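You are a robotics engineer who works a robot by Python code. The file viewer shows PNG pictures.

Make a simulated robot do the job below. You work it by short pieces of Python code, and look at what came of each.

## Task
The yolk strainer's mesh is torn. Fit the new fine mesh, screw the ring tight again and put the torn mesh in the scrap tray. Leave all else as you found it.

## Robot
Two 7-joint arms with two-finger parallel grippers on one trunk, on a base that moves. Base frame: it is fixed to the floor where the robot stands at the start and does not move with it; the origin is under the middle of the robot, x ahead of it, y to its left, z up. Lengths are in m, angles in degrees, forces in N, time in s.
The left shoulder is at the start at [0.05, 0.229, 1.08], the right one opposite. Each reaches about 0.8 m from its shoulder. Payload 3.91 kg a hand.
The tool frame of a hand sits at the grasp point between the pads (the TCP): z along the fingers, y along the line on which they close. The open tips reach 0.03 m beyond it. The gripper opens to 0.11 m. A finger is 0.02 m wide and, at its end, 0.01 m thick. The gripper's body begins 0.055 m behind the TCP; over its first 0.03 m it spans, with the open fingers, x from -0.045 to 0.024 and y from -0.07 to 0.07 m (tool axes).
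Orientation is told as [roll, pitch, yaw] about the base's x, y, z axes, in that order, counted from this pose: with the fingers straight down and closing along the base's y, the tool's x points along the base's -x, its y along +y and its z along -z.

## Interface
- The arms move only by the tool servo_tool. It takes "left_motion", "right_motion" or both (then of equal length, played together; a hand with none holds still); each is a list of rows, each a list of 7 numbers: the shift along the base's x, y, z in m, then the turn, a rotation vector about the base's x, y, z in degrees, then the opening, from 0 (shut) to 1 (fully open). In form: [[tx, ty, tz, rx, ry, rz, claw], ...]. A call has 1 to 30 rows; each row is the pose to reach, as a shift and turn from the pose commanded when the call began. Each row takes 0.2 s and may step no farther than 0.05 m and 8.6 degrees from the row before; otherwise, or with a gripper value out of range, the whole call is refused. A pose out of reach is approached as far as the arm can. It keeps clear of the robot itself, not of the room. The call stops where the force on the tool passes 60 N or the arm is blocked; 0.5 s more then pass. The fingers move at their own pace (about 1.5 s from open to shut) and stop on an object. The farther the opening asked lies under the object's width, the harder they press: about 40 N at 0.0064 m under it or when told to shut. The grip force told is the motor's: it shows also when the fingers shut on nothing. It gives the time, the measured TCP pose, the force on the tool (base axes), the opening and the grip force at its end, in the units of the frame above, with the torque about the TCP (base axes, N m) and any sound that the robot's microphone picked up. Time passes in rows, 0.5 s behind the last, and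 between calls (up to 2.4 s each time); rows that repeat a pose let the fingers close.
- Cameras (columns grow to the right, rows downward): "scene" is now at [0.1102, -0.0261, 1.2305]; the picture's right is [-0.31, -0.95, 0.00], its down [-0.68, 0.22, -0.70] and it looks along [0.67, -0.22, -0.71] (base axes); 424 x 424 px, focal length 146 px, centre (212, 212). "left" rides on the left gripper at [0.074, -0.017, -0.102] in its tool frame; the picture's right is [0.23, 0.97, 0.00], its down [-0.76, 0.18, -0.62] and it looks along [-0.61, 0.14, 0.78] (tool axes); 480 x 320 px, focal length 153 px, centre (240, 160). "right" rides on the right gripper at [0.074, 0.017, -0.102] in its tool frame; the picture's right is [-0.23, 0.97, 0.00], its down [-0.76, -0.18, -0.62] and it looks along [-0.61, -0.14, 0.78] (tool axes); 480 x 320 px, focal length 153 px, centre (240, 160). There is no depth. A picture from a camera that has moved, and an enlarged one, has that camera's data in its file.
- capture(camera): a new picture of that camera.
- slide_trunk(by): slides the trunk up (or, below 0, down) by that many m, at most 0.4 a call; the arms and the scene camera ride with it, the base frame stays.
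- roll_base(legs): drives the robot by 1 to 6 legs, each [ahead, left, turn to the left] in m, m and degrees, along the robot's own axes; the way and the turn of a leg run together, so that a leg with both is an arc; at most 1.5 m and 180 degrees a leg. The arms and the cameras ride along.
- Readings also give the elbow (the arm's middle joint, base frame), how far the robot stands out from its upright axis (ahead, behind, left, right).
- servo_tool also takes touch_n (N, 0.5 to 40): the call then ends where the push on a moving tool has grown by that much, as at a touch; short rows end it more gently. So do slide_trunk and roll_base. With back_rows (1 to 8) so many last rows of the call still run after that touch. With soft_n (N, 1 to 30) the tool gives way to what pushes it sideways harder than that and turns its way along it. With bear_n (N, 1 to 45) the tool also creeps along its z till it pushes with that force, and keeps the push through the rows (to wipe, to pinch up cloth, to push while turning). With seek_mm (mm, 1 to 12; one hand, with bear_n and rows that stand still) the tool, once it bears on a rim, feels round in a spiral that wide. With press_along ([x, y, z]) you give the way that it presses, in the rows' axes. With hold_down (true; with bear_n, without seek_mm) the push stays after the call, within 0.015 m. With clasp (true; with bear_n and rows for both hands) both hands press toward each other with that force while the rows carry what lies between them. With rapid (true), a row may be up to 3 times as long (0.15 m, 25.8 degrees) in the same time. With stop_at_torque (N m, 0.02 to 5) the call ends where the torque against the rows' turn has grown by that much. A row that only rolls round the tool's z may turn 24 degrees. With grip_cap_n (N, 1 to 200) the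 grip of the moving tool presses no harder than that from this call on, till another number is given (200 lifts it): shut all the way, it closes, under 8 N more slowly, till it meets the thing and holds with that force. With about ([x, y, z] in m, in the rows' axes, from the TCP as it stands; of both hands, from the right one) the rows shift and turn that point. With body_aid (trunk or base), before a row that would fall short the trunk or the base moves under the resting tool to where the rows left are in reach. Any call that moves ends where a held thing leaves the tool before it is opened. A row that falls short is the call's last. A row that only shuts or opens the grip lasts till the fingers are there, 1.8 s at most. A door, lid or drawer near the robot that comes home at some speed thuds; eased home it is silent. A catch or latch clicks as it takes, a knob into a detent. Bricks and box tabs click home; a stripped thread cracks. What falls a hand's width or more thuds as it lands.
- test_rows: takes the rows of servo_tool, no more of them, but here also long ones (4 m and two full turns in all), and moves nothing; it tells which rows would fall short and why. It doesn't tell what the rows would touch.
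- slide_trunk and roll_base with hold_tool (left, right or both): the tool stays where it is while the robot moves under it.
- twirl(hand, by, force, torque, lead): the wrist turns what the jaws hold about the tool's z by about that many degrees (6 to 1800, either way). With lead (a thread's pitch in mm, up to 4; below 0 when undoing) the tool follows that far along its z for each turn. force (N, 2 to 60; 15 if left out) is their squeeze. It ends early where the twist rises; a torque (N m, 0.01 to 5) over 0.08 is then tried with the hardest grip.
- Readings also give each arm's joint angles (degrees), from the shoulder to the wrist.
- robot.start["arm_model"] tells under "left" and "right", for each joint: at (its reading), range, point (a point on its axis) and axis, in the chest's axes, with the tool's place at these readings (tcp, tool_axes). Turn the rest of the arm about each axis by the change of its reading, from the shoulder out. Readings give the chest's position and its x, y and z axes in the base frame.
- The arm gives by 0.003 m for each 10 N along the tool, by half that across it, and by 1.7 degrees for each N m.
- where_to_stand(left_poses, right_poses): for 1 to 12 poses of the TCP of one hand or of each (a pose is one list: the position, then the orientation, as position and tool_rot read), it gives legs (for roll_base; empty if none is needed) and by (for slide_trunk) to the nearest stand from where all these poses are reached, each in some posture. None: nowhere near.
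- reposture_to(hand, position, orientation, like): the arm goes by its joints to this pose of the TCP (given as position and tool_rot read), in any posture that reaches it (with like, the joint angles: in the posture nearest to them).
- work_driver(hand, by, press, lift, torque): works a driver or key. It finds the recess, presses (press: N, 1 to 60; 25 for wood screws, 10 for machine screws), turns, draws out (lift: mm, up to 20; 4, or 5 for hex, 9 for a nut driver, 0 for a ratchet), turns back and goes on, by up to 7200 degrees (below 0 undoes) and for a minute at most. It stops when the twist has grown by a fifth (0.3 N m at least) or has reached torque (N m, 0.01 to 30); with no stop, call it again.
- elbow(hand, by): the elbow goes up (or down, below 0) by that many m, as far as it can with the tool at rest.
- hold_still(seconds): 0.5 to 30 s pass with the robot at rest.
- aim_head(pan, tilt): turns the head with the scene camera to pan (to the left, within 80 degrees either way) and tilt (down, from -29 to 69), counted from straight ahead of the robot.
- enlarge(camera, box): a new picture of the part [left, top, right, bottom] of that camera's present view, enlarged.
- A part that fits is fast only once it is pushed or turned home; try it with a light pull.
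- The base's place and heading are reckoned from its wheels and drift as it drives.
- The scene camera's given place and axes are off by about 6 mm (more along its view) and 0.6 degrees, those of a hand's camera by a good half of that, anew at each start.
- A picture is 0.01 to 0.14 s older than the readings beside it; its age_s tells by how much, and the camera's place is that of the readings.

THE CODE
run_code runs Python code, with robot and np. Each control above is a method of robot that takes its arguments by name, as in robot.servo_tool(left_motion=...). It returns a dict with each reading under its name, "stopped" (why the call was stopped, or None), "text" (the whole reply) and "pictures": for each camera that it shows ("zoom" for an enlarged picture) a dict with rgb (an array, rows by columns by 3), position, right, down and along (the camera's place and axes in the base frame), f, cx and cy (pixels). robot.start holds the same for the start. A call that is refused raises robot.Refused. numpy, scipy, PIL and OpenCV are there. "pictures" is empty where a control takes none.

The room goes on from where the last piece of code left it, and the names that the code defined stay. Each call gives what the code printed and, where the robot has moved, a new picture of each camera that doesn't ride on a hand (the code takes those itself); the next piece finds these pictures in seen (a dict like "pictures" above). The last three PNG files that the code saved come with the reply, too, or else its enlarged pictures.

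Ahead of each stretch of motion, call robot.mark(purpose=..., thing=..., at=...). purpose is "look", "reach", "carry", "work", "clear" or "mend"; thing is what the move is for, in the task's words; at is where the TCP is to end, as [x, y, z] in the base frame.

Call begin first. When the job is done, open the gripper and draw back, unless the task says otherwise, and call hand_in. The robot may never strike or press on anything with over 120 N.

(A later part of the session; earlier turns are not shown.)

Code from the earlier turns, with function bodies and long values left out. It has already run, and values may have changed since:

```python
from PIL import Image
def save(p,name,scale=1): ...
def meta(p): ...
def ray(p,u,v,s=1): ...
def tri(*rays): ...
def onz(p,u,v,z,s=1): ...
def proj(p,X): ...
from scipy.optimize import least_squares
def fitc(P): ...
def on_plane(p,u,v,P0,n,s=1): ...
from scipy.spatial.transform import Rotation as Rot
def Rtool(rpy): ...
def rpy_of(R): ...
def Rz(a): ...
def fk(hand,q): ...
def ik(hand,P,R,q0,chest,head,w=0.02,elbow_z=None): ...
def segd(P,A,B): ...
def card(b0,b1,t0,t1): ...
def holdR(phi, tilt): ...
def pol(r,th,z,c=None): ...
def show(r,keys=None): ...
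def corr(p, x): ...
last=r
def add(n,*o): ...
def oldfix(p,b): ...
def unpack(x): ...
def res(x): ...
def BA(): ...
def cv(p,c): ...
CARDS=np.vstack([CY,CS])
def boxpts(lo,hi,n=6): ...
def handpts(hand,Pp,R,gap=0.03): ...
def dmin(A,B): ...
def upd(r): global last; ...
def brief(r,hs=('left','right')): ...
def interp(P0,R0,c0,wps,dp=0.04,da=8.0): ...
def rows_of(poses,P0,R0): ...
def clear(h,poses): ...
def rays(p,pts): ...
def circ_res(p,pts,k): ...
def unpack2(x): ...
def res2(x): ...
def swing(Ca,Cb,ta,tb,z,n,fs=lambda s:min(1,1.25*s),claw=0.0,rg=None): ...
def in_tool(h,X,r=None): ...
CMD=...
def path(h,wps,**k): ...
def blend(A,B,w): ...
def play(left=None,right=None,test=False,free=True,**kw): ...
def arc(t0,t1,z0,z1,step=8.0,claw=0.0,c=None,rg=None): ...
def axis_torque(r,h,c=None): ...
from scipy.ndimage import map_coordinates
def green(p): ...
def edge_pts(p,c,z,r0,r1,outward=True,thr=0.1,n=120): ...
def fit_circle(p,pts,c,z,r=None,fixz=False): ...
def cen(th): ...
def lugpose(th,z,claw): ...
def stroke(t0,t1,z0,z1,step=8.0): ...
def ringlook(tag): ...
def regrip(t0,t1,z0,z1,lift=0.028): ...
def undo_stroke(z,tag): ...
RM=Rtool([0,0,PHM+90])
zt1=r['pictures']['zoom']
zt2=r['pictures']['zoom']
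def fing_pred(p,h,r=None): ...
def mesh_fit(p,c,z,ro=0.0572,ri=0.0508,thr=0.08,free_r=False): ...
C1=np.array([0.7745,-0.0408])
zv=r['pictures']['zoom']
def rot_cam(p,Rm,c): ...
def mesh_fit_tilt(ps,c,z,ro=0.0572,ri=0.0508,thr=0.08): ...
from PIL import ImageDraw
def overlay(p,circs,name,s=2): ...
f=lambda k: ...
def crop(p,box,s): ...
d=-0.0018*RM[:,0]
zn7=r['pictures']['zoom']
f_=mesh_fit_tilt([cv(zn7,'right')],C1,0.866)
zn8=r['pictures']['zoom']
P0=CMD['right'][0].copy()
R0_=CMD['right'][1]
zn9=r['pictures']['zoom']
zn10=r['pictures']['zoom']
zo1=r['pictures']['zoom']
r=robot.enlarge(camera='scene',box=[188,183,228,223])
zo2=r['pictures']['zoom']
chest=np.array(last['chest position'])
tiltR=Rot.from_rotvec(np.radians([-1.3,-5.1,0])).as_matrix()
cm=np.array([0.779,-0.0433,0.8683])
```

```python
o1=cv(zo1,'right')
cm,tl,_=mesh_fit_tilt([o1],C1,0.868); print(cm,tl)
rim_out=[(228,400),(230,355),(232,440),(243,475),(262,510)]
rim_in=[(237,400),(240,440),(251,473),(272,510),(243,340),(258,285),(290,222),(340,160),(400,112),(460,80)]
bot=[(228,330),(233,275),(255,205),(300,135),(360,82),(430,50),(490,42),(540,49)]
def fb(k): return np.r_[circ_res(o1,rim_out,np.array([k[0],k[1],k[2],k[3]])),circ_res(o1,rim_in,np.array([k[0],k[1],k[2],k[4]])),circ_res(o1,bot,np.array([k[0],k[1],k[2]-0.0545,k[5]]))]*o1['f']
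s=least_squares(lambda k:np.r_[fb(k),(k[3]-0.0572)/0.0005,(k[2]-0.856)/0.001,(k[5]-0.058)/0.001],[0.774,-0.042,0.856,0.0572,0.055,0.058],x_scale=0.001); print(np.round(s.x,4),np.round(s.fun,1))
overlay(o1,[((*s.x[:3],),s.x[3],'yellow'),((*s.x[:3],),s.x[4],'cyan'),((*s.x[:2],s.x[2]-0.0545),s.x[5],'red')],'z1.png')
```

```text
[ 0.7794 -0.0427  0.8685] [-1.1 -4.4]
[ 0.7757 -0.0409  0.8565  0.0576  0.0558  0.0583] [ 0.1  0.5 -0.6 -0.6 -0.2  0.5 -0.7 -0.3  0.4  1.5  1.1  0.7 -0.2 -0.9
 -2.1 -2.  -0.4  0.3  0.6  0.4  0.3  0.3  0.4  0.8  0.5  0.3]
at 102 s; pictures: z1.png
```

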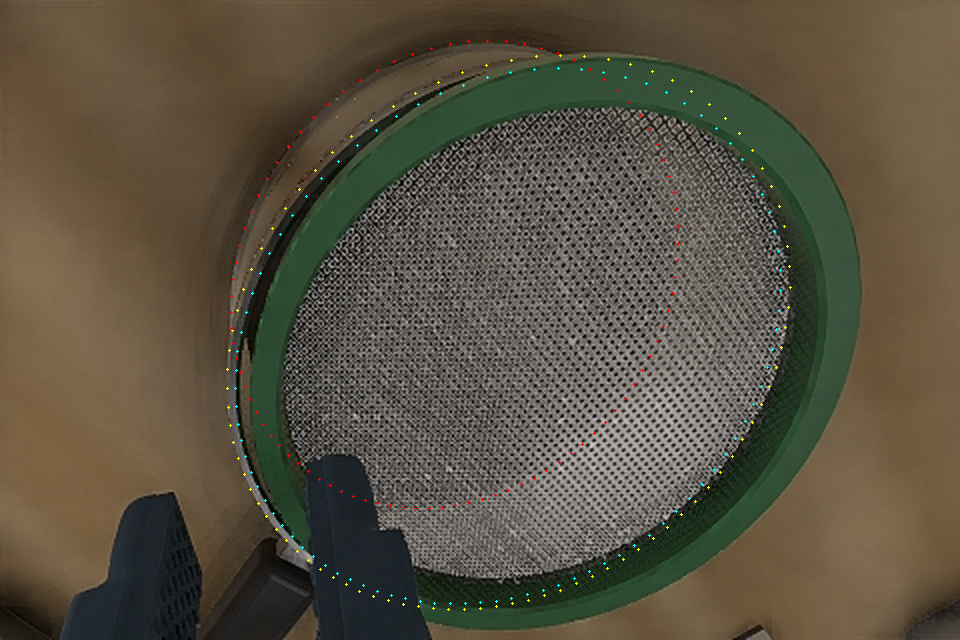

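```python
tiltR=Rot.from_rotvec(np.radians([-1.2,-4.7,0])).as_matrix()
PH2=102; Rg=tiltR@Rtool([0,0,PH2+90]); Pg=cm-Rg@np.array([0,0.0535,0.0215])
hov=Pg-Rg[:,2]*0.018
pr=path('right',[(hov+[-0.003,-0.002,0.008],Rot.from_euler('z',6,degrees=True).as_matrix()@Rg,0.19),(hov,Rg,0.18)])
print(len(pr),play(right=pr+[(Pg,Rg,0.18)],test=True),Pg)
robot.mark(purpose='mend',thing='new fine mesh (lies tilted; grip again)',at=[float(v) for v in Pg])
r=play(right=pr); brief(r,['right'])
r=robot.enlarge(camera='right',box=[200,20,410,180]); zo3=r['pictures']['zoom']; save(zo3,'z1.png',2)
c_,t_,_=mesh_fit_tilt([cv(zo3,'right')],cm,0.868); print(c_,t_,_,in_tool('right',c_))
r=robot.enlarge(camera='scene',box=[183,178,233,228]); zo4=r['pictures']['zoom']; save(zo4,'z2.png',2)
```

```text
8 every row is in reach [0.7665975  0.01005963 0.88791693]
t 103.7 stopped: None chest [0.2857, -0.2027, 1.2293]
  right [0.7669, 0.0104, 0.905] [2.3, 4.1, -168.0] F [0.5, -0.8, 0.1] T [-0.02, -0.02, 0.01] gap 0.0198 grip 0.1 q [76.5, -15.8, -97.1, 41.9, -101.3, 78.0, 60.1] elb [0.6387, -0.2574, 1.159]
  >> right joints allow a turn about the tool's z of: [110.0, -230.0]
[ 0.7799 -0.0422  0.8682] [-1.7 -4.8] 0.11 [-0.0008559   0.05263161  0.03897667]
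at 104 s; pictures: scene, z1.png, z2.png
```

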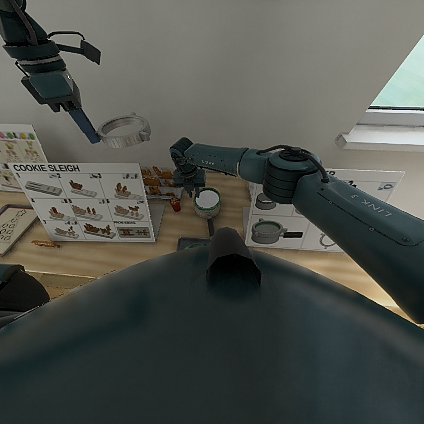

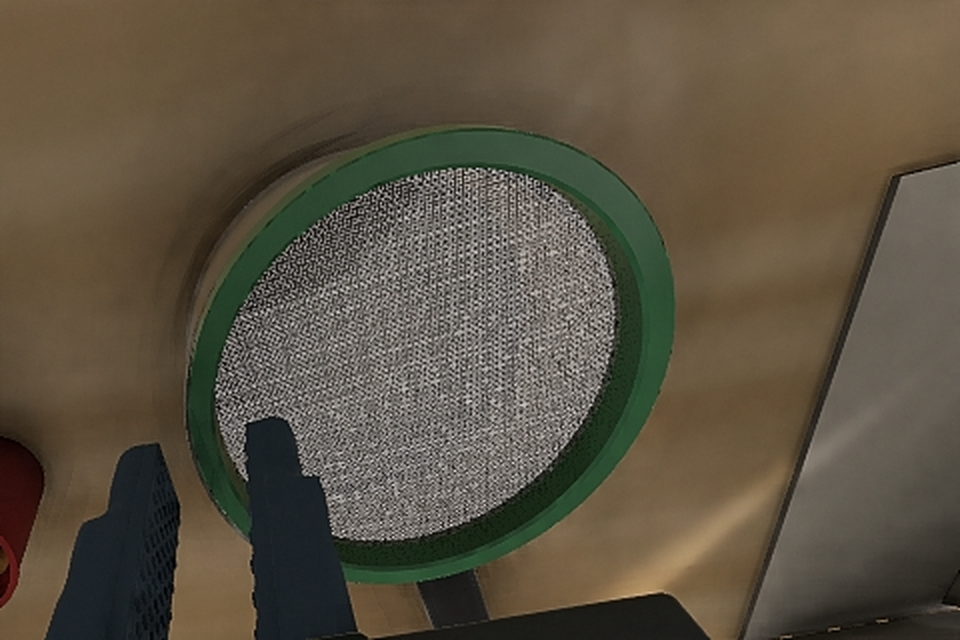

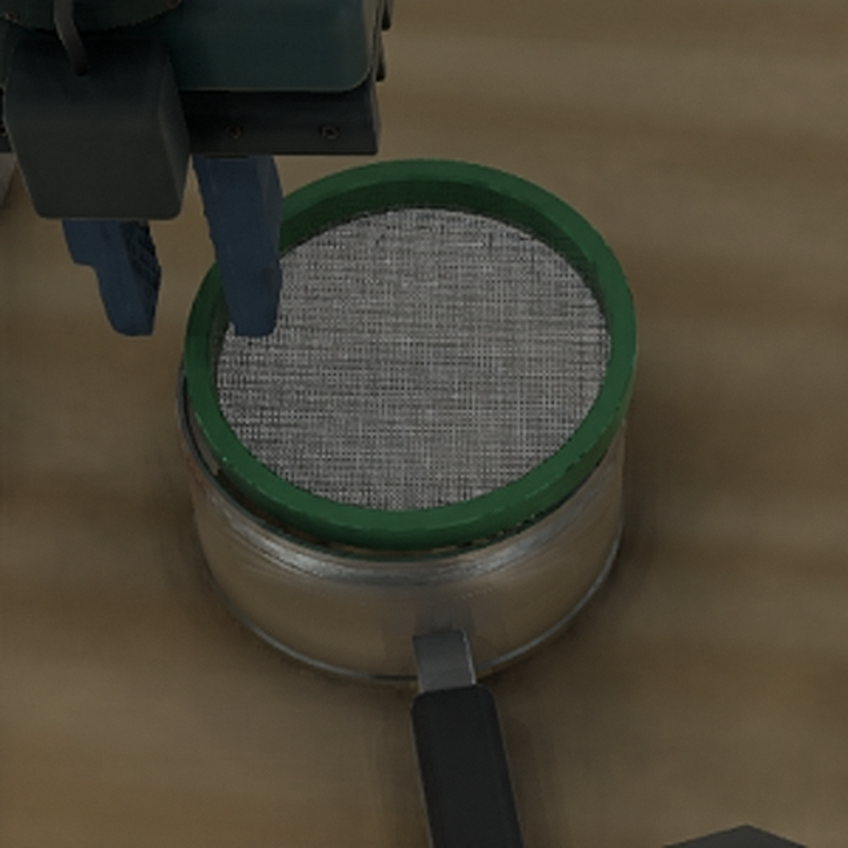

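```python
Rg=CMD['right'][1]; P0=CMD['right'][0]+Rg@np.array([-0.0005,-0.0006,0])
r=play(right=[(P0+Rg[:,2]*d,Rg,0.18) for d in (0.009,0.014,0.0175)],touch_n=2.5); brief(r,['right'])
r=robot.enlarge(camera='right',box=[200,20,410,180]); zo5=r['pictures']['zoom']
c_,t_,_=mesh_fit_tilt([cv(zo5,'right')],cm,0.868); print(c_,t_,_,in_tool('right',c_))
if not last['stopped']:
    r=play(right=[(*CMD['right'],0.0)],free=False); brief(r,['right'])
r=robot.enlarge(camera='right',box=[200,20,410,180]); zo6=r['pictures']['zoom']; save(zo6,'z1.png',2)
c_,t_,_=mesh_fit_tilt([cv(zo6,'right')],cm,0.868); print(c_,t_,_,in_tool('right',c_))
r=robot.enlarge(camera='scene',box=[183,178,233,228]); zo7=r['pictures']['zoom']; save(zo7,'z2.png',2)
```

```text
t 104.9 stopped: None chest [0.2857, -0.2026, 1.2293]
  right [0.7668, 0.0105, 0.8888] [2.5, 4.1, -167.8] F [0.3, -0.3, -0.1] T [0.03, -0.03, -0.01] gap 0.0198 grip 0.1 q [74.6, -17.0, -97.9, 39.0, -101.9, 76.3, 58.8] elb [0.6345, -0.2527, 1.1477]
  >> right joints allow a turn about the tool's z of: [110.0, -230.0]
[ 0.7783 -0.0432  0.8675] [-1.7 -5. ] 0.07 [-0.00163048  0.05393882  0.02361303]
t 105.7 stopped: None chest [0.2857, -0.2027, 1.2293]
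  right [0.767, 0.0102, 0.8887] [2.5, 4.1, -167.8] F [0.0, -1.1, -0.1] T [0.01, -0.02, -0.02] gap 0.0071 grip 39.4 q [74.6, -17.0, -97.9, 39.0, -101.9, 76.3, 58.9] elb [0.6345, -0.2527, 1.1477]
  >> right joints allow a turn about the tool's z of: [110.0, -230.0]
[ 0.7787 -0.0428  0.8673] [-1.8 -4.9] 0.1 [-0.0012951   0.05329208  0.02370921]
at 106 s; pictures: scene, z1.png, z2.png
```

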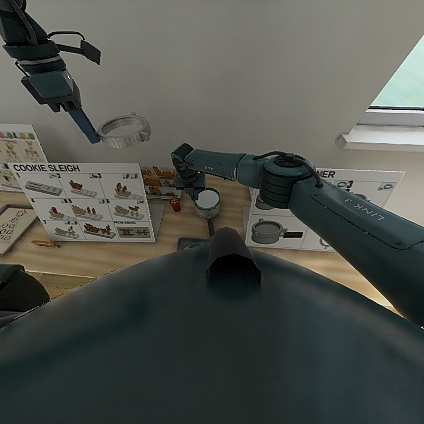

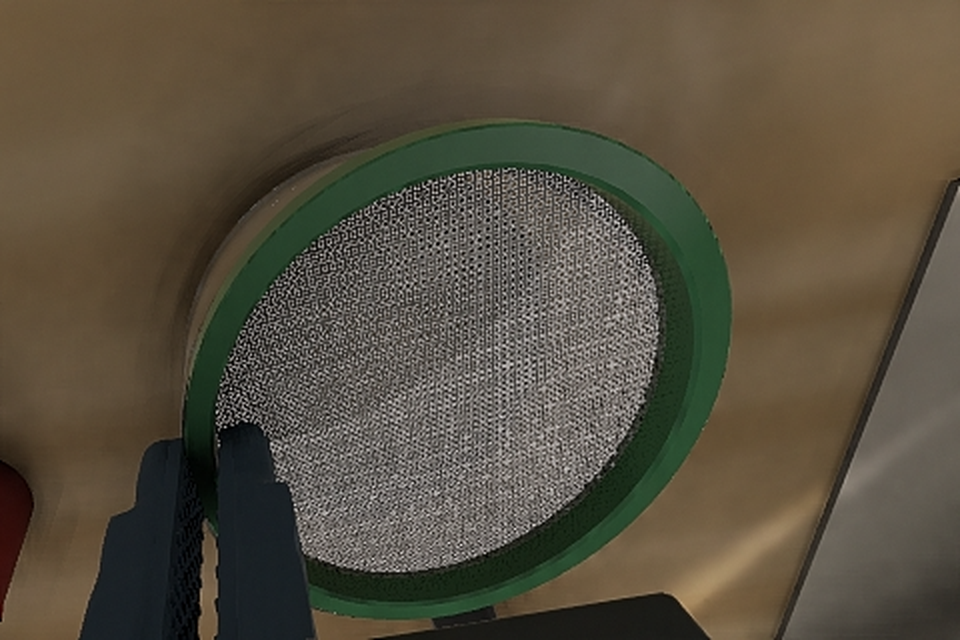

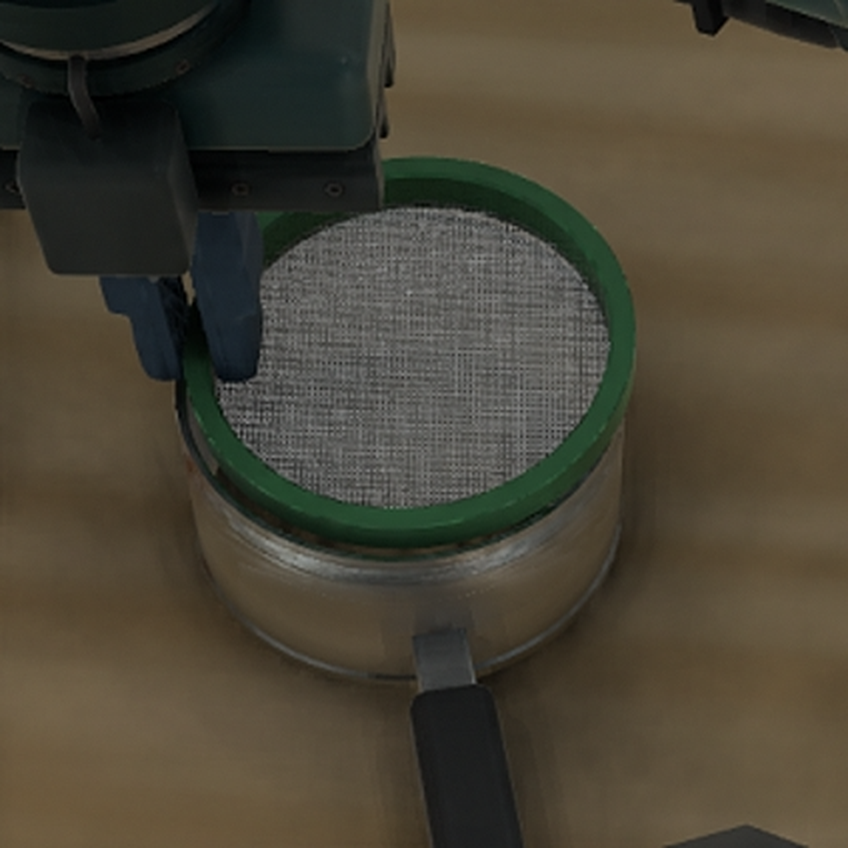

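```python
def mesh_to(c_now,t_now,c_goal,t_goal=(0,0)):
    D=Rot.from_rotvec(np.radians([*t_goal,0])).as_matrix()@Rot.from_rotvec(np.radians([*t_now,0])).as_matrix().T
    Pc,Rc=CMD['right']; lever=Rc@np.array([-0.001,0.0535,0.0237])
    return Pc+lever+(np.array(c_goal)-np.array(c_now))-D@lever, D@Rc
c_now=c_.copy(); t_now=(-1.7,-4.9)
A=mesh_to(c_now,t_now,c_now+[0,0,0.004],(-1.0,-2.8)); B=mesh_to(c_now,t_now,[0.7745,-0.0413,0.8722])
r=play(right=[(*A,0.0),(*B,0.0)],free=False); brief(r,['right'])
def look_mesh(z):
    global zA,zB
    zA=robot.enlarge(camera='right',box=[200,20,410,180])['pictures']['zoom']; zB=robot.enlarge(camera='scene',box=[183,178,233,228])['pictures']['zoom']
    for p,n in ((zA,'z1.png'),(zB,'z2.png')):
        Image.fromarray(np.clip(np.asarray(crop(p,(0,0,p['rgb'].shape[1],p['rgb'].shape[0]),2)).astype(float)*1.4,0,255).astype(np.uint8)).save(n)
    c_,t_,e_=mesh_fit_tilt([cv(zA,'right')],C1,z); print('hand',c_,t_,e_,in_tool('right',c_))
    print('scene',*mesh_fit_tilt([cv(zB,'scene')],C1,z,thr=0.05))
    return c_,t_
c_,t_=look_mesh(0.872)
```

```text
t 106.5 stopped: None chest [0.2859, -0.2027, 1.2293]
  right [0.764, 0.0122, 0.8947] [-0.7, -0.1, -167.9] F [0.1, 1.2, -0.5] T [0.0, -0.02, 0.01] gap 0.0071 grip 40.3 q [74.6, -16.5, -94.9, 37.4, -98.3, 77.5, 55.3] elb [0.6356, -0.2558, 1.1463]
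  >> right joints allow a turn about the tool's z of: [120.0, -220.0]
hand [ 0.776  -0.0405  0.8729] [ 0.4 -0.2] 0.11 [0.00072455 0.05430688 0.02113688]
scene [ 0.7752 -0.0417  0.8727] [ 0.4 -0.6] 0.17
at 107 s; pictures: scene, z1.png, z2.png
```

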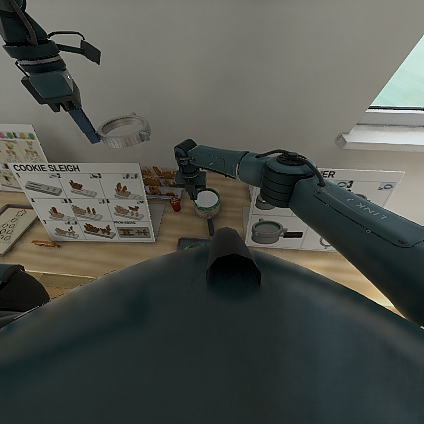

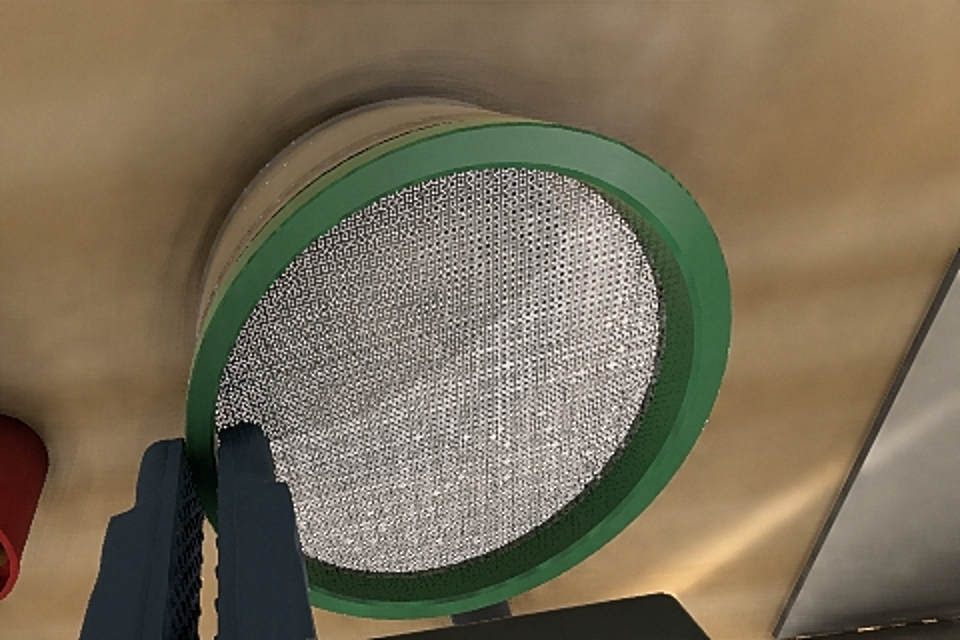

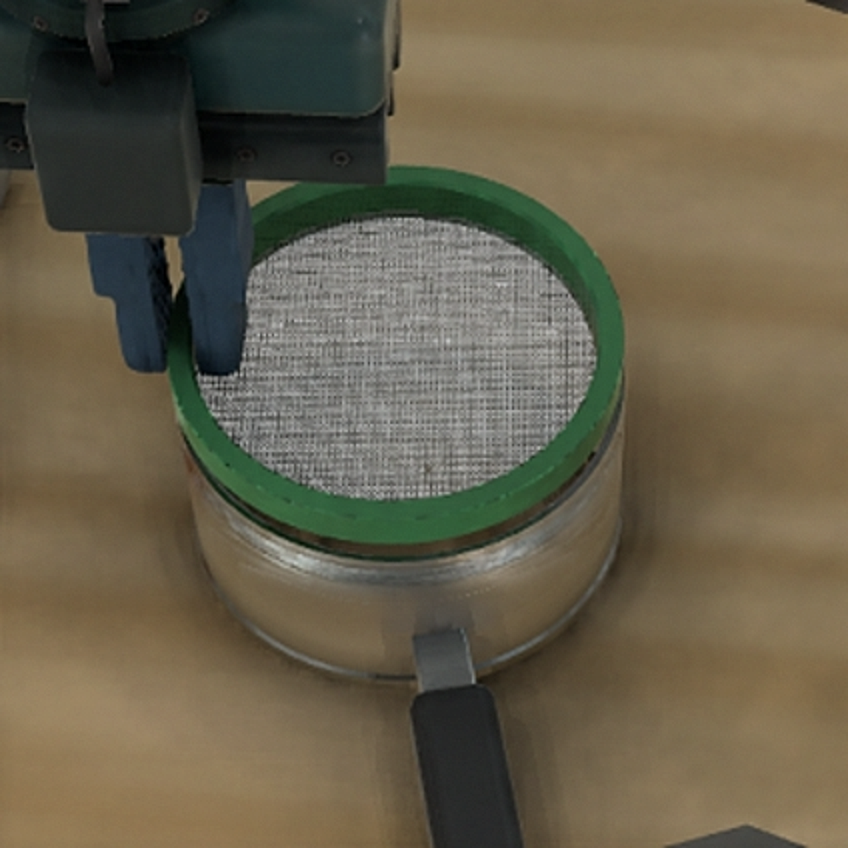

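```python
def radial_strip(p,c,z,a0,a1,r0=0.052,r1=0.064,n=60,m=121):
    a=np.asarray(p['rgb']).astype(float); ths=np.radians(np.linspace(a0,a1,n)); rs=np.linspace(r0,r1,m)
    S=np.zeros((m,n,3))
    for j,th in enumerate(ths):
        uv=proj(p,np.c_[c[0]+rs*np.cos(th),c[1]+rs*np.sin(th),np.full(m,z)])
        for k in range(3): S[:,j,k]=map_coordinates(a[...,k],[uv[:,1]-0.5,uv[:,0]-0.5],order=3,mode='nearest')
    return S
def strips(items,name):
    ims=[]
    for p,c,dz,ph in items:
        S=radial_strip(p,c,c[2]-dz,ph-95,ph-5,n=90); S=np.clip((S-S.min())/(S.max()-S.min())*255,0,255).astype(np.uint8)
        im=Image.fromarray(S[::-1]).resize((900,242),Image.BICUBIC); d=ImageDraw.Draw(im)
        for y in range(0,242,20): d.line([0,y,12,y],fill='red'); d.line([888,y,900,y],fill='red'); d.line([444,y,456,y],fill='red'); d.text((14,y),'%.0f'%(64-y/20),fill='yellow')
        ims.append(np.asarray(im))
    Image.fromarray(np.vstack(ims)).save(name)
pA=cv(zA,'right'); pT=cv(zt1,'right'); pV=cv(zv,'right')
cT=mesh_fit_tilt([pT],C1,0.865)[0]; cV=mesh_fit_tilt([pV],C1,0.865)[0]
cB=mesh_fit_tilt([cv(zB,'scene')],C1,0.872,thr=0.05)[0]; cT2=mesh_fit_tilt([cv(zt2,'scene')],C1,0.865,thr=0.05)[0]
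hgt=cB[2]-cT2[2]; print('height over seat',hgt)
strips([(pT,cT,0.063,160),(pV,cV,0.063,160),(pA,c_,0.063+hgt,102)],'z1.png')
pB=cv(zB,'scene')
overlay(pB,[((cB[0],cB[1],cB[2]),0.0572,'red'),((cB[0],cB[1],cB[2]-hgt-0.063),0.0583,'cyan'),((cB[0],cB[1],cB[2]-hgt-0.009),0.0572,'yellow')],'z2.png')
overlay(cv(zt2,'scene'),[((*cT2,),0.0572,'red'),((cT2[0],cT2[1],cT2[2]-0.063),0.0583,'cyan'),((cT2[0],cT2[1],cT2[2]-0.009),0.0572,'yellow')],'z3.png',3)
```

```text
height over seat 0.007000000000000006
at 107 s; pictures: z1.png, z2.png, z3.png
```

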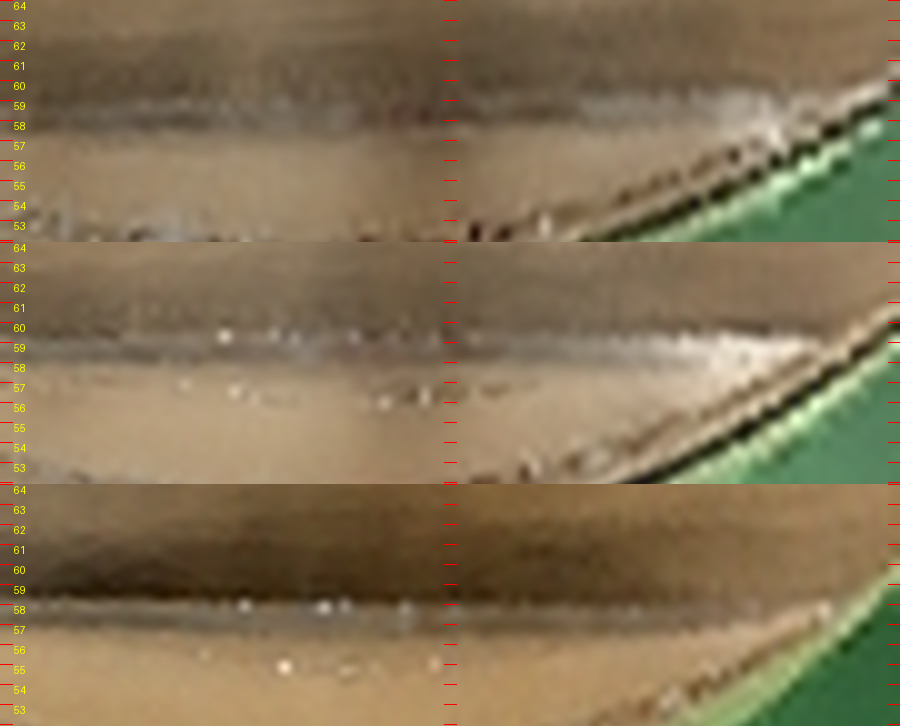

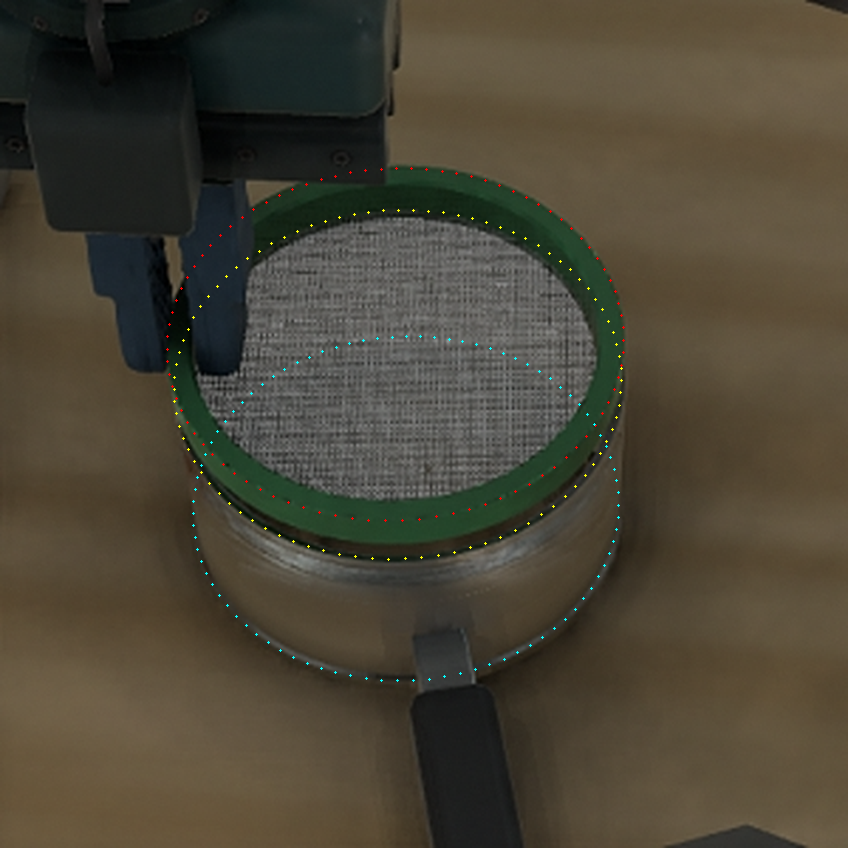

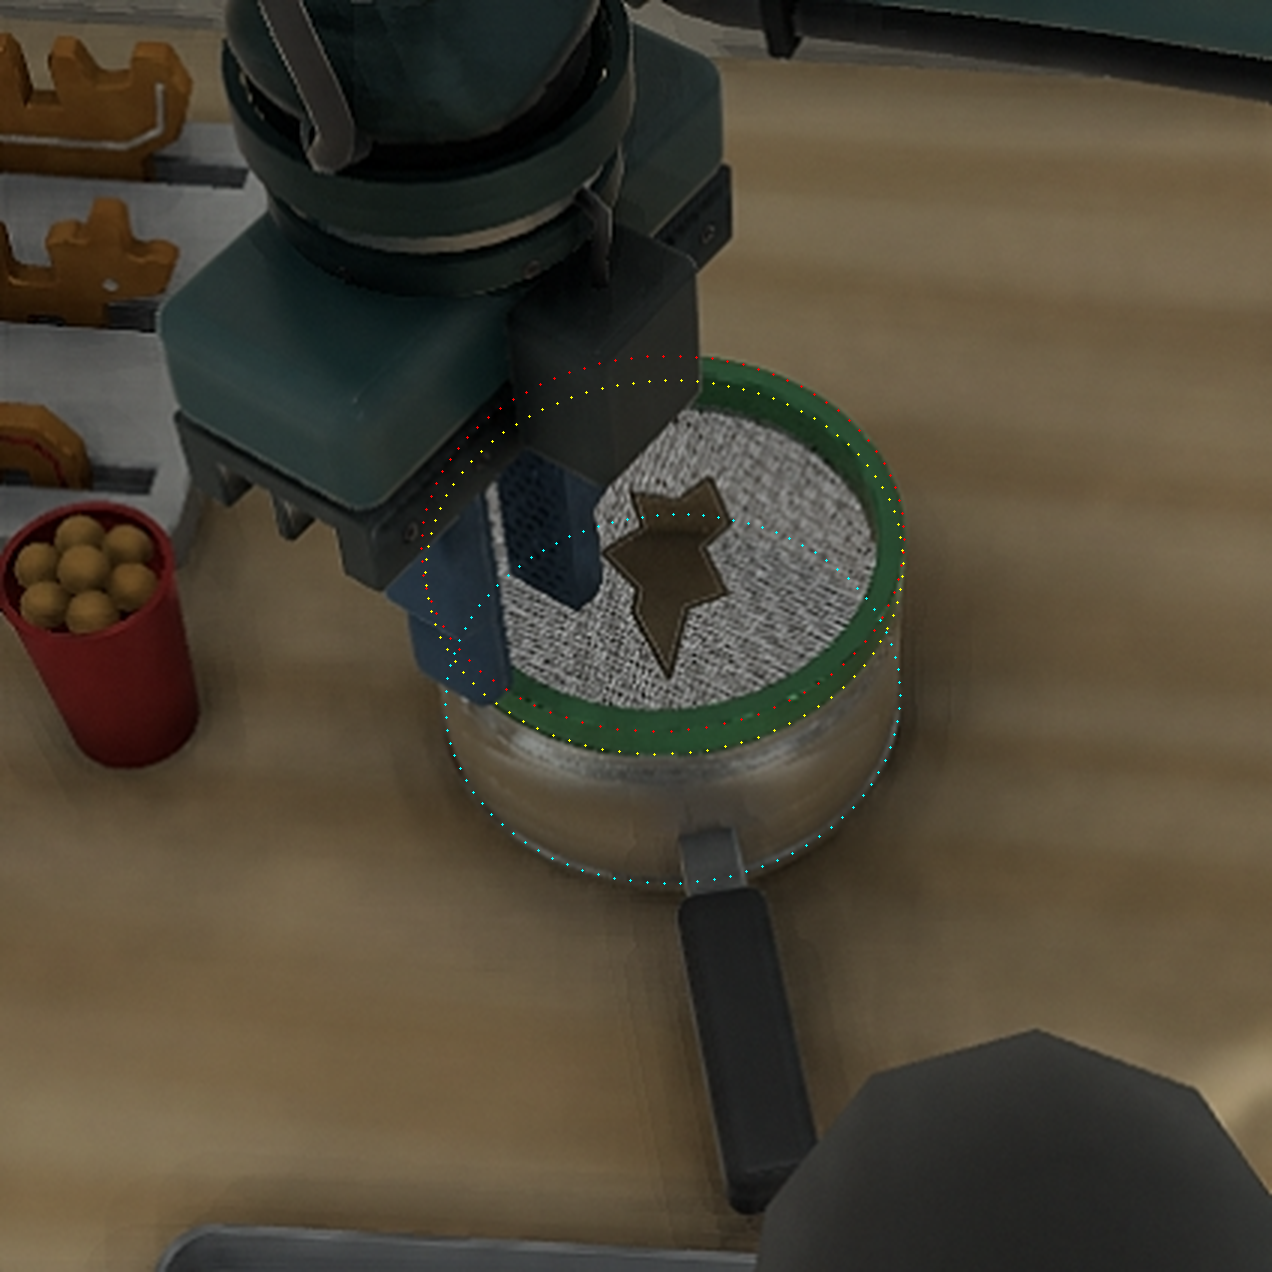

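```python
P0=CMD['right'][0]+np.array([-0.0002,-0.0009,0]); R0_=CMD['right'][1]
r=play(right=[(P0-[0,0,d],R0_,0.0) for d in (0.0005,0.002,0.0035,0.005,0.0065,0.008)],touch_n=2,free=False); brief(r,['right'])
c_,t_=look_mesh(0.867)
```

```text
(resync right 0.0032 0.4 )
t 108.3 stopped: stopped in row 6 (right hand): the force on the tool changed by as much as was asked; the commanded pose now lies on the row's line, as far along as the tool got chest [0.2857, -0.2026, 1.2293]
  right [0.7634, 0.0093, 0.8906] [-0.7, 0.0, -167.9] F [0.3, -0.7, -0.6] T [0.04, -0.03, -0.02] gap 0.0071 grip 40.1 q [74.0, -16.4, -95.2, 37.1, -98.6, 77.0, 55.1] elb [0.6345, -0.2556, 1.1487]
  >> right joints allow a turn about the tool's z of: [120.0, -220.0]
  >> stopped in row 6 (right hand): the force on the tool changed by as much as was asked; the commanded pose now lies on the row's line, as far along as the tool got
hand [ 0.7748 -0.042   0.8684] [ 0.1 -0.1] 0.13 [0.0003933  0.05281723 0.02155634]
scene [ 0.7751 -0.0432  0.8677] [ 0.3 -0.7] 0.15
at 108 s; pictures: scene, z1.png, z2.png
```

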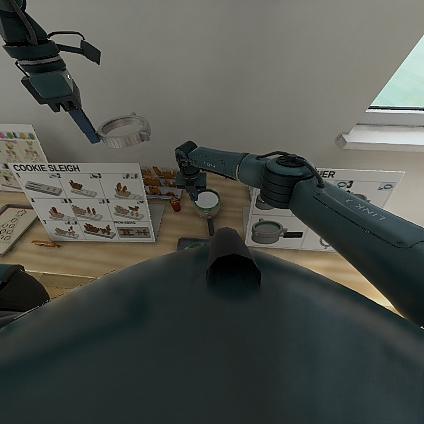

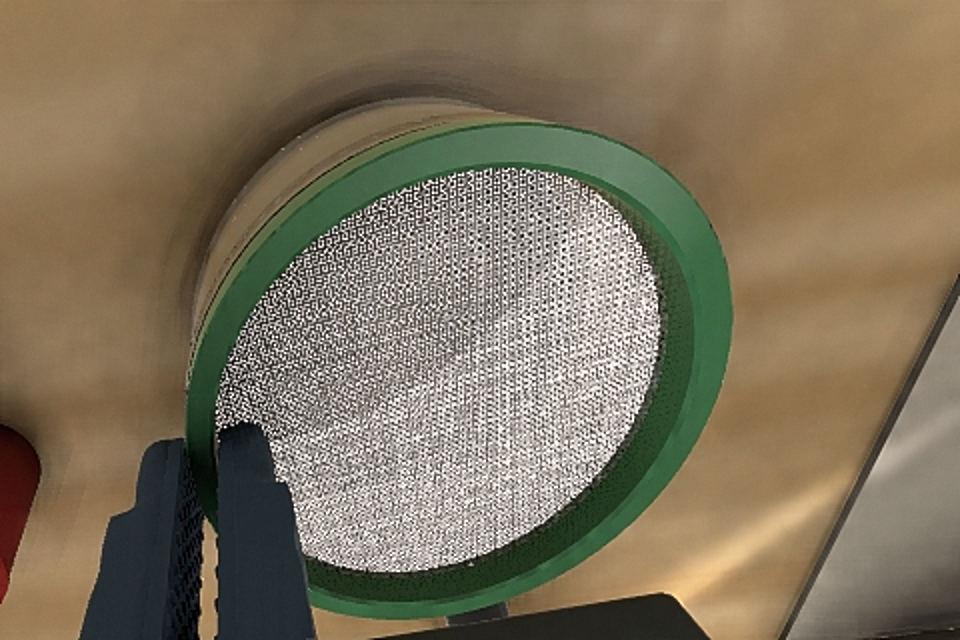

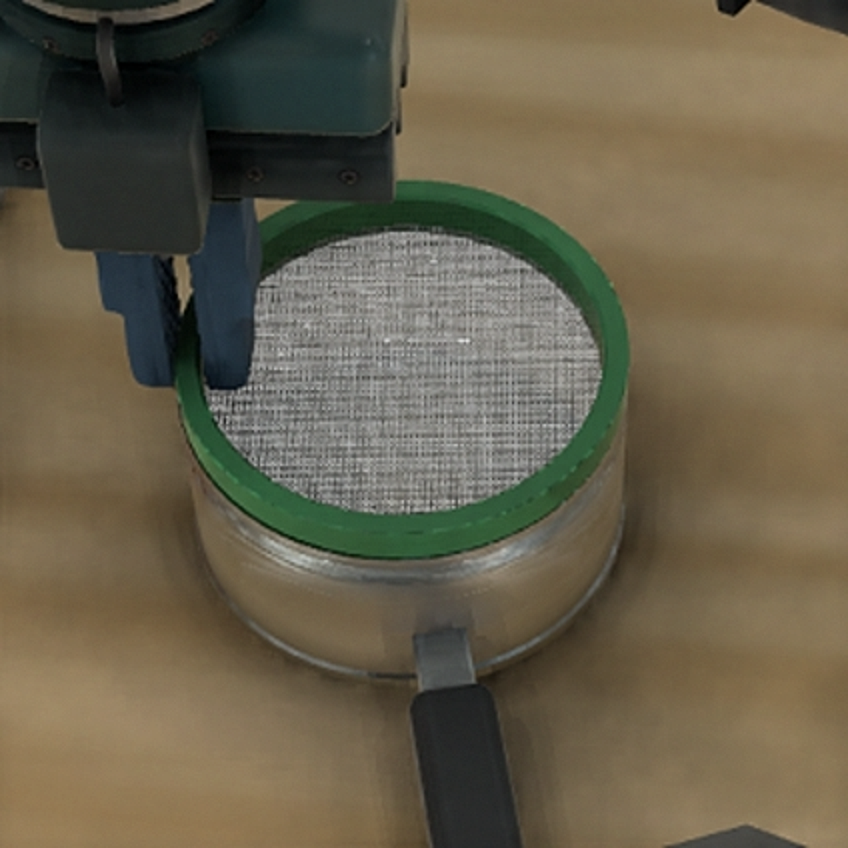

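```python
def strip_img(p,c,z,a0,a1,r0=0.052,r1=0.064):
    S=radial_strip(p,c,z,a0,a1,r0,r1,n=90); S=np.clip((S-S.min())/(S.max()-S.min())*255,0,255).astype(np.uint8)
    im=Image.fromarray(S[::-1]).resize((900,242),Image.BICUBIC); d=ImageDraw.Draw(im)
    for y in range(0,242,20):
        for x in (0,222,444,666,888): d.line([x,y,x+12,y],fill='red')
        d.text((14,y),'%.0f'%(r1*1000-y/20),fill='yellow')
    return np.asarray(im)
pA=cv(zA,'right'); pB=cv(zB,'scene'); cB=mesh_fit_tilt([pB],C1,0.867,thr=0.05)[0]; hgt=0.0025
strips([(pT,cT,0.063,160),(pV,cV,0.063,160),(pA,c_,0.063+hgt,102)],'z1.png')
Image.fromarray(np.vstack([strip_img(cv(zt2,'scene'),cT2,cT2[2]-0.063,110,290),strip_img(pB,cB,cB[2]-0.063-0.002,110,290)])).save('z2.png')
zC=robot.enlarge(camera='scene',box=[190,195,225,220])['pictures']['zoom']
Image.fromarray(np.clip(np.asarray(crop(zC,(0,0,424,424),2)).astype(float)*1.6,0,255).astype(np.uint8)).save('z3.png')
```

```text
at 108 s; pictures: z1.png, z2.png, z3.png
```

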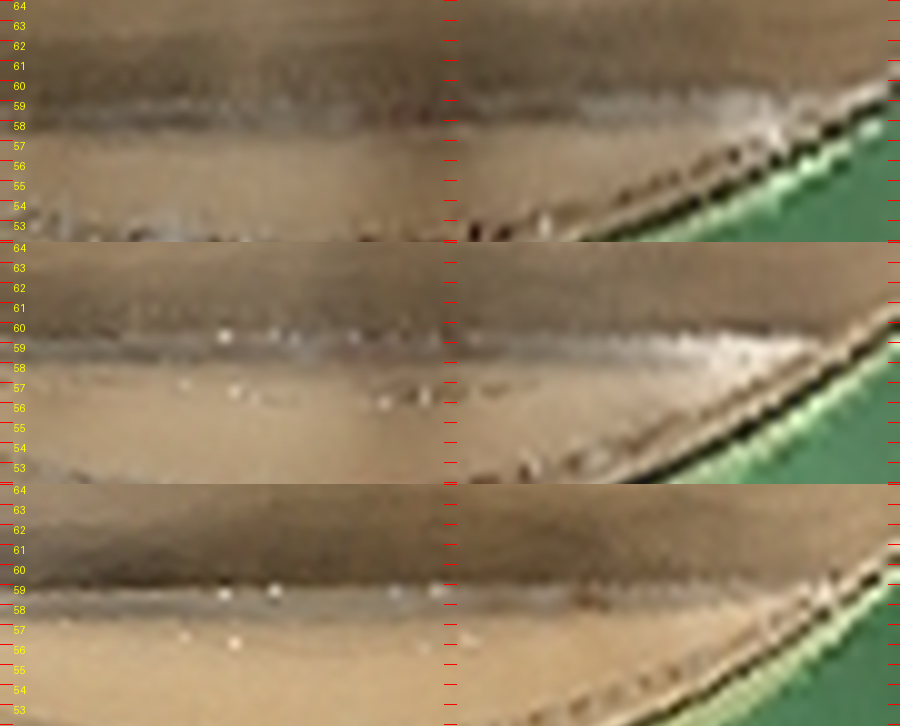

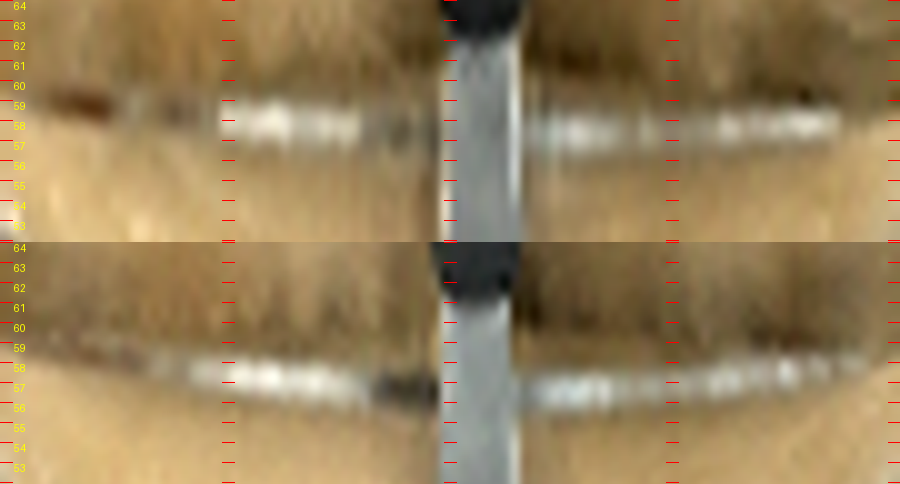

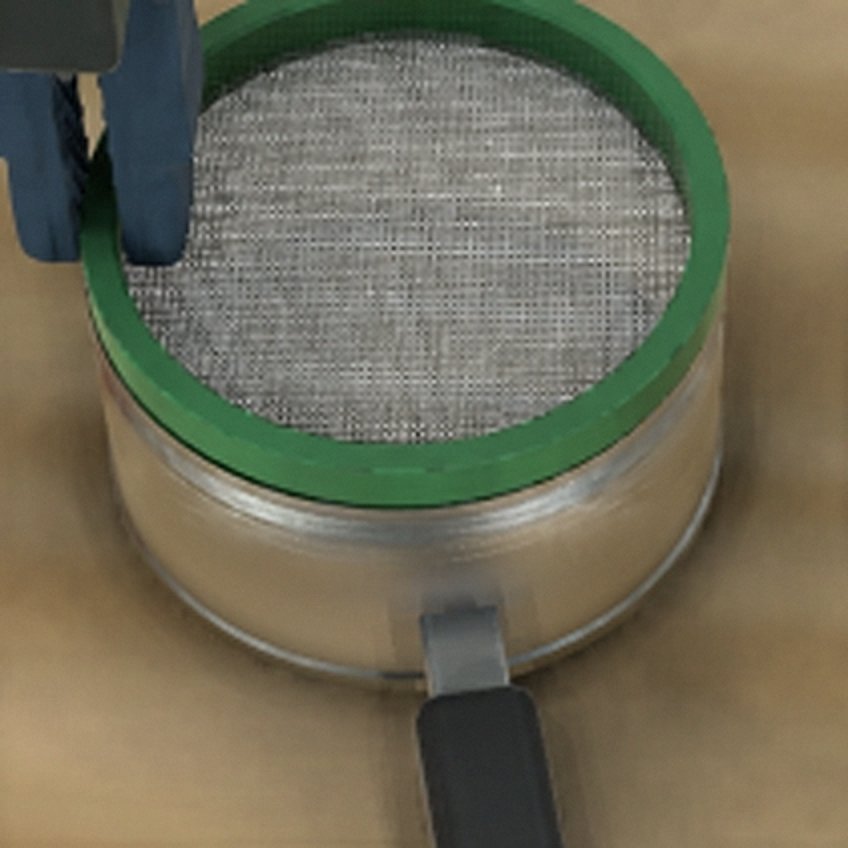

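```python
P0=CMD['right'][0].copy(); R0_=CMD['right'][1]
r=play(right=[(P0-[0,0,d],R0_,0.0) for d in (0.0007,0.0014,0.0014)],touch_n=5,free=False); brief(r,['right'])
c_,t_=look_mesh(0.866)
zC=robot.enlarge(camera='scene',box=[190,195,225,220])['pictures']['zoom']
Image.fromarray(np.clip(np.asarray(crop(zC,(0,0,424,424),2)).astype(float)*1.6,0,255).astype(np.uint8)).save('z3.png')
```

```text
t 109.0 stopped: None chest [0.2858, -0.2026, 1.2293]
  right [0.7629, 0.0088, 0.8884] [-0.6, 0.0, -167.9] F [1.1, 0.7, -0.5] T [-0.03, -0.01, 0.03] gap 0.0071 grip 40.4 q [73.9, -16.5, -95.2, 36.8, -98.6, 76.9, 54.9] elb [0.6345, -0.2556, 1.1487]
  >> right joints allow a turn about the tool's z of: [120.0, -220.0]
hand [ 0.7754 -0.0418  0.8662] [ 0.1 -0.3] 0.11 [0.00161559 0.05232568 0.02165324]
scene [ 0.7756 -0.0431  0.8672] [ 0.2 -0.8] 0.17
at 109 s; pictures: scene, z1.png, z2.png, z3.png
```

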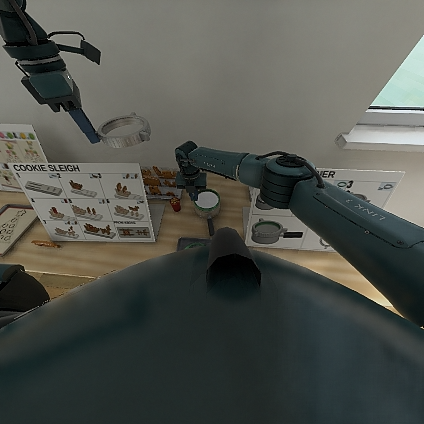

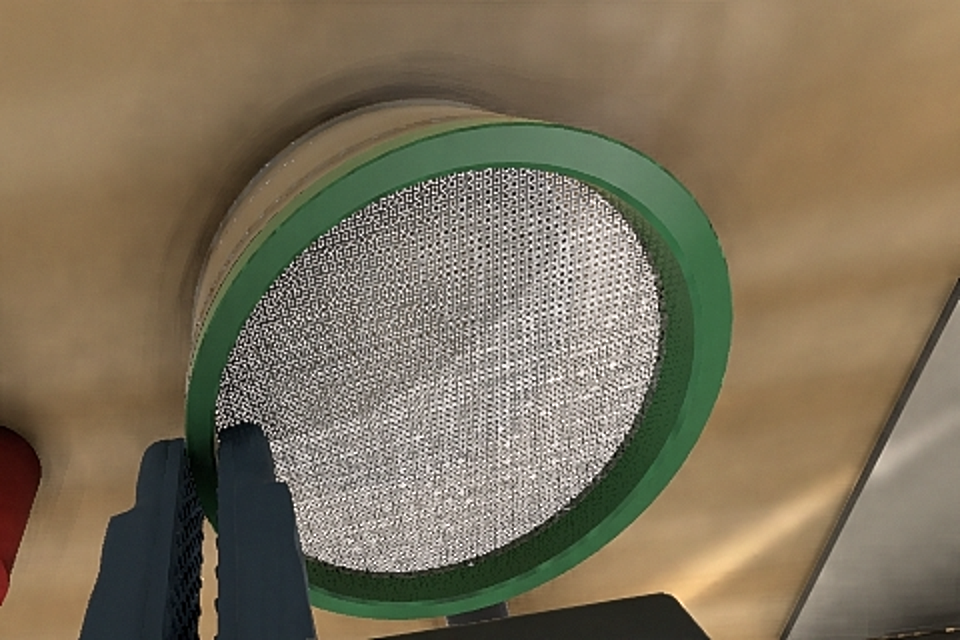

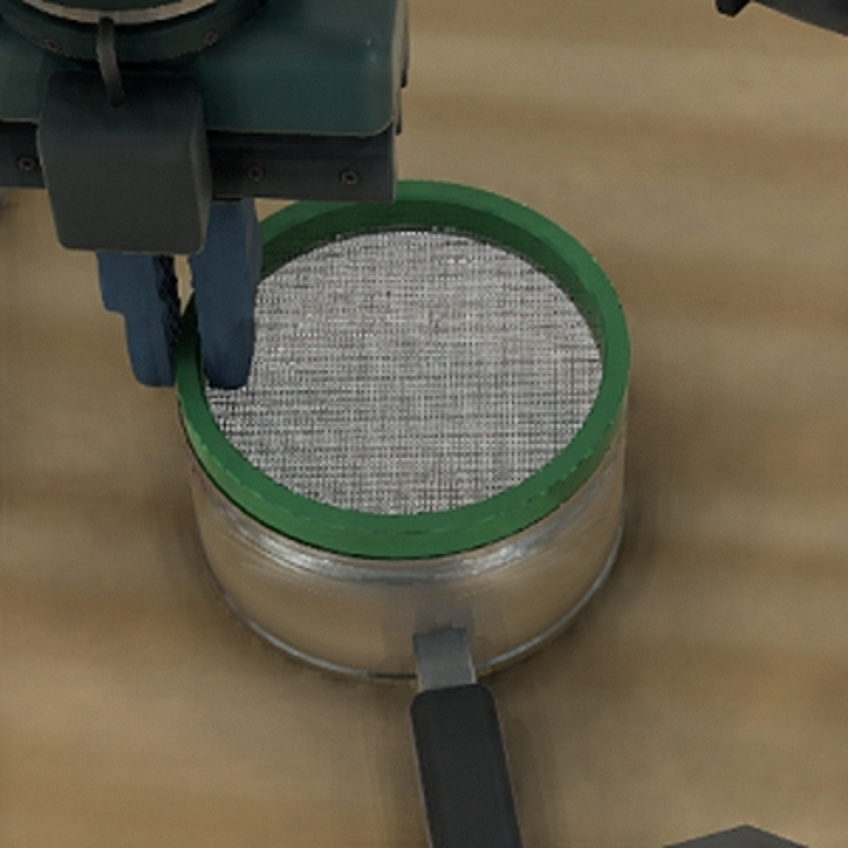

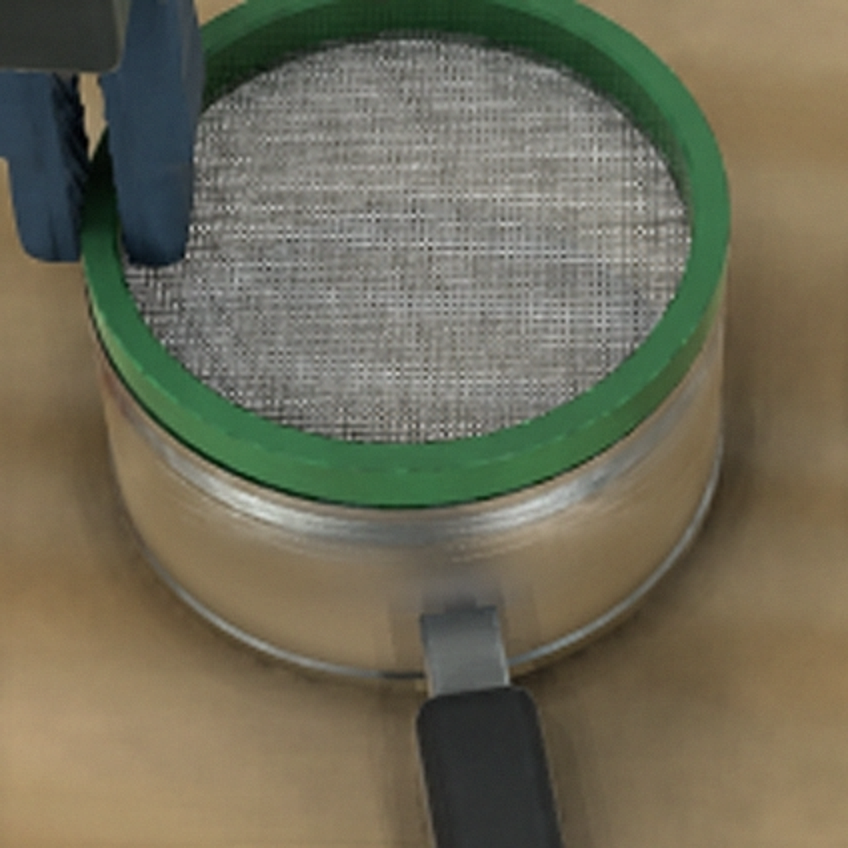

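```python
P0=CMD['right'][0].copy(); R0_=CMD['right'][1]
robot.mark(purpose='clear',thing='new fine mesh',at=[float(v) for v in P0+[0,0,0.03]])
r=play(right=[(P0,R0_,0.125)],free=False); brief(r,['right'])
c_,t_=look_mesh(0.866)
zC=robot.enlarge(camera='scene',box=[190,195,225,220])['pictures']['zoom']
Image.fromarray(np.clip(np.asarray(crop(zC,(0,0,424,424),2)).astype(float)*1.6,0,255).astype(np.uint8)).save('z3.png')
```

```text
t 109.6 stopped: None chest [0.2858, -0.2026, 1.2293]
  right [0.763, 0.0088, 0.8883] [-0.6, 0.0, -167.9] F [-0.4, -0.5, 0.2] T [0.0, 0.0, 0.05] gap 0.0144 grip 0.2 q [73.9, -16.6, -95.2, 36.7, -98.6, 76.9, 54.9] elb [0.6325, -0.2547, 1.1486]
  >> right joints allow a turn about the tool's z of: [120.0, -220.0]
hand [ 0.7755 -0.0417  0.8653] [-0.3  0.3] 0.1 [0.00163655 0.05223629 0.02245422]
scene [ 0.7758 -0.043   0.8657] [-0.1 -0.3] 0.14
at 110 s; pictures: scene, z1.png, z2.png, z3.png
```

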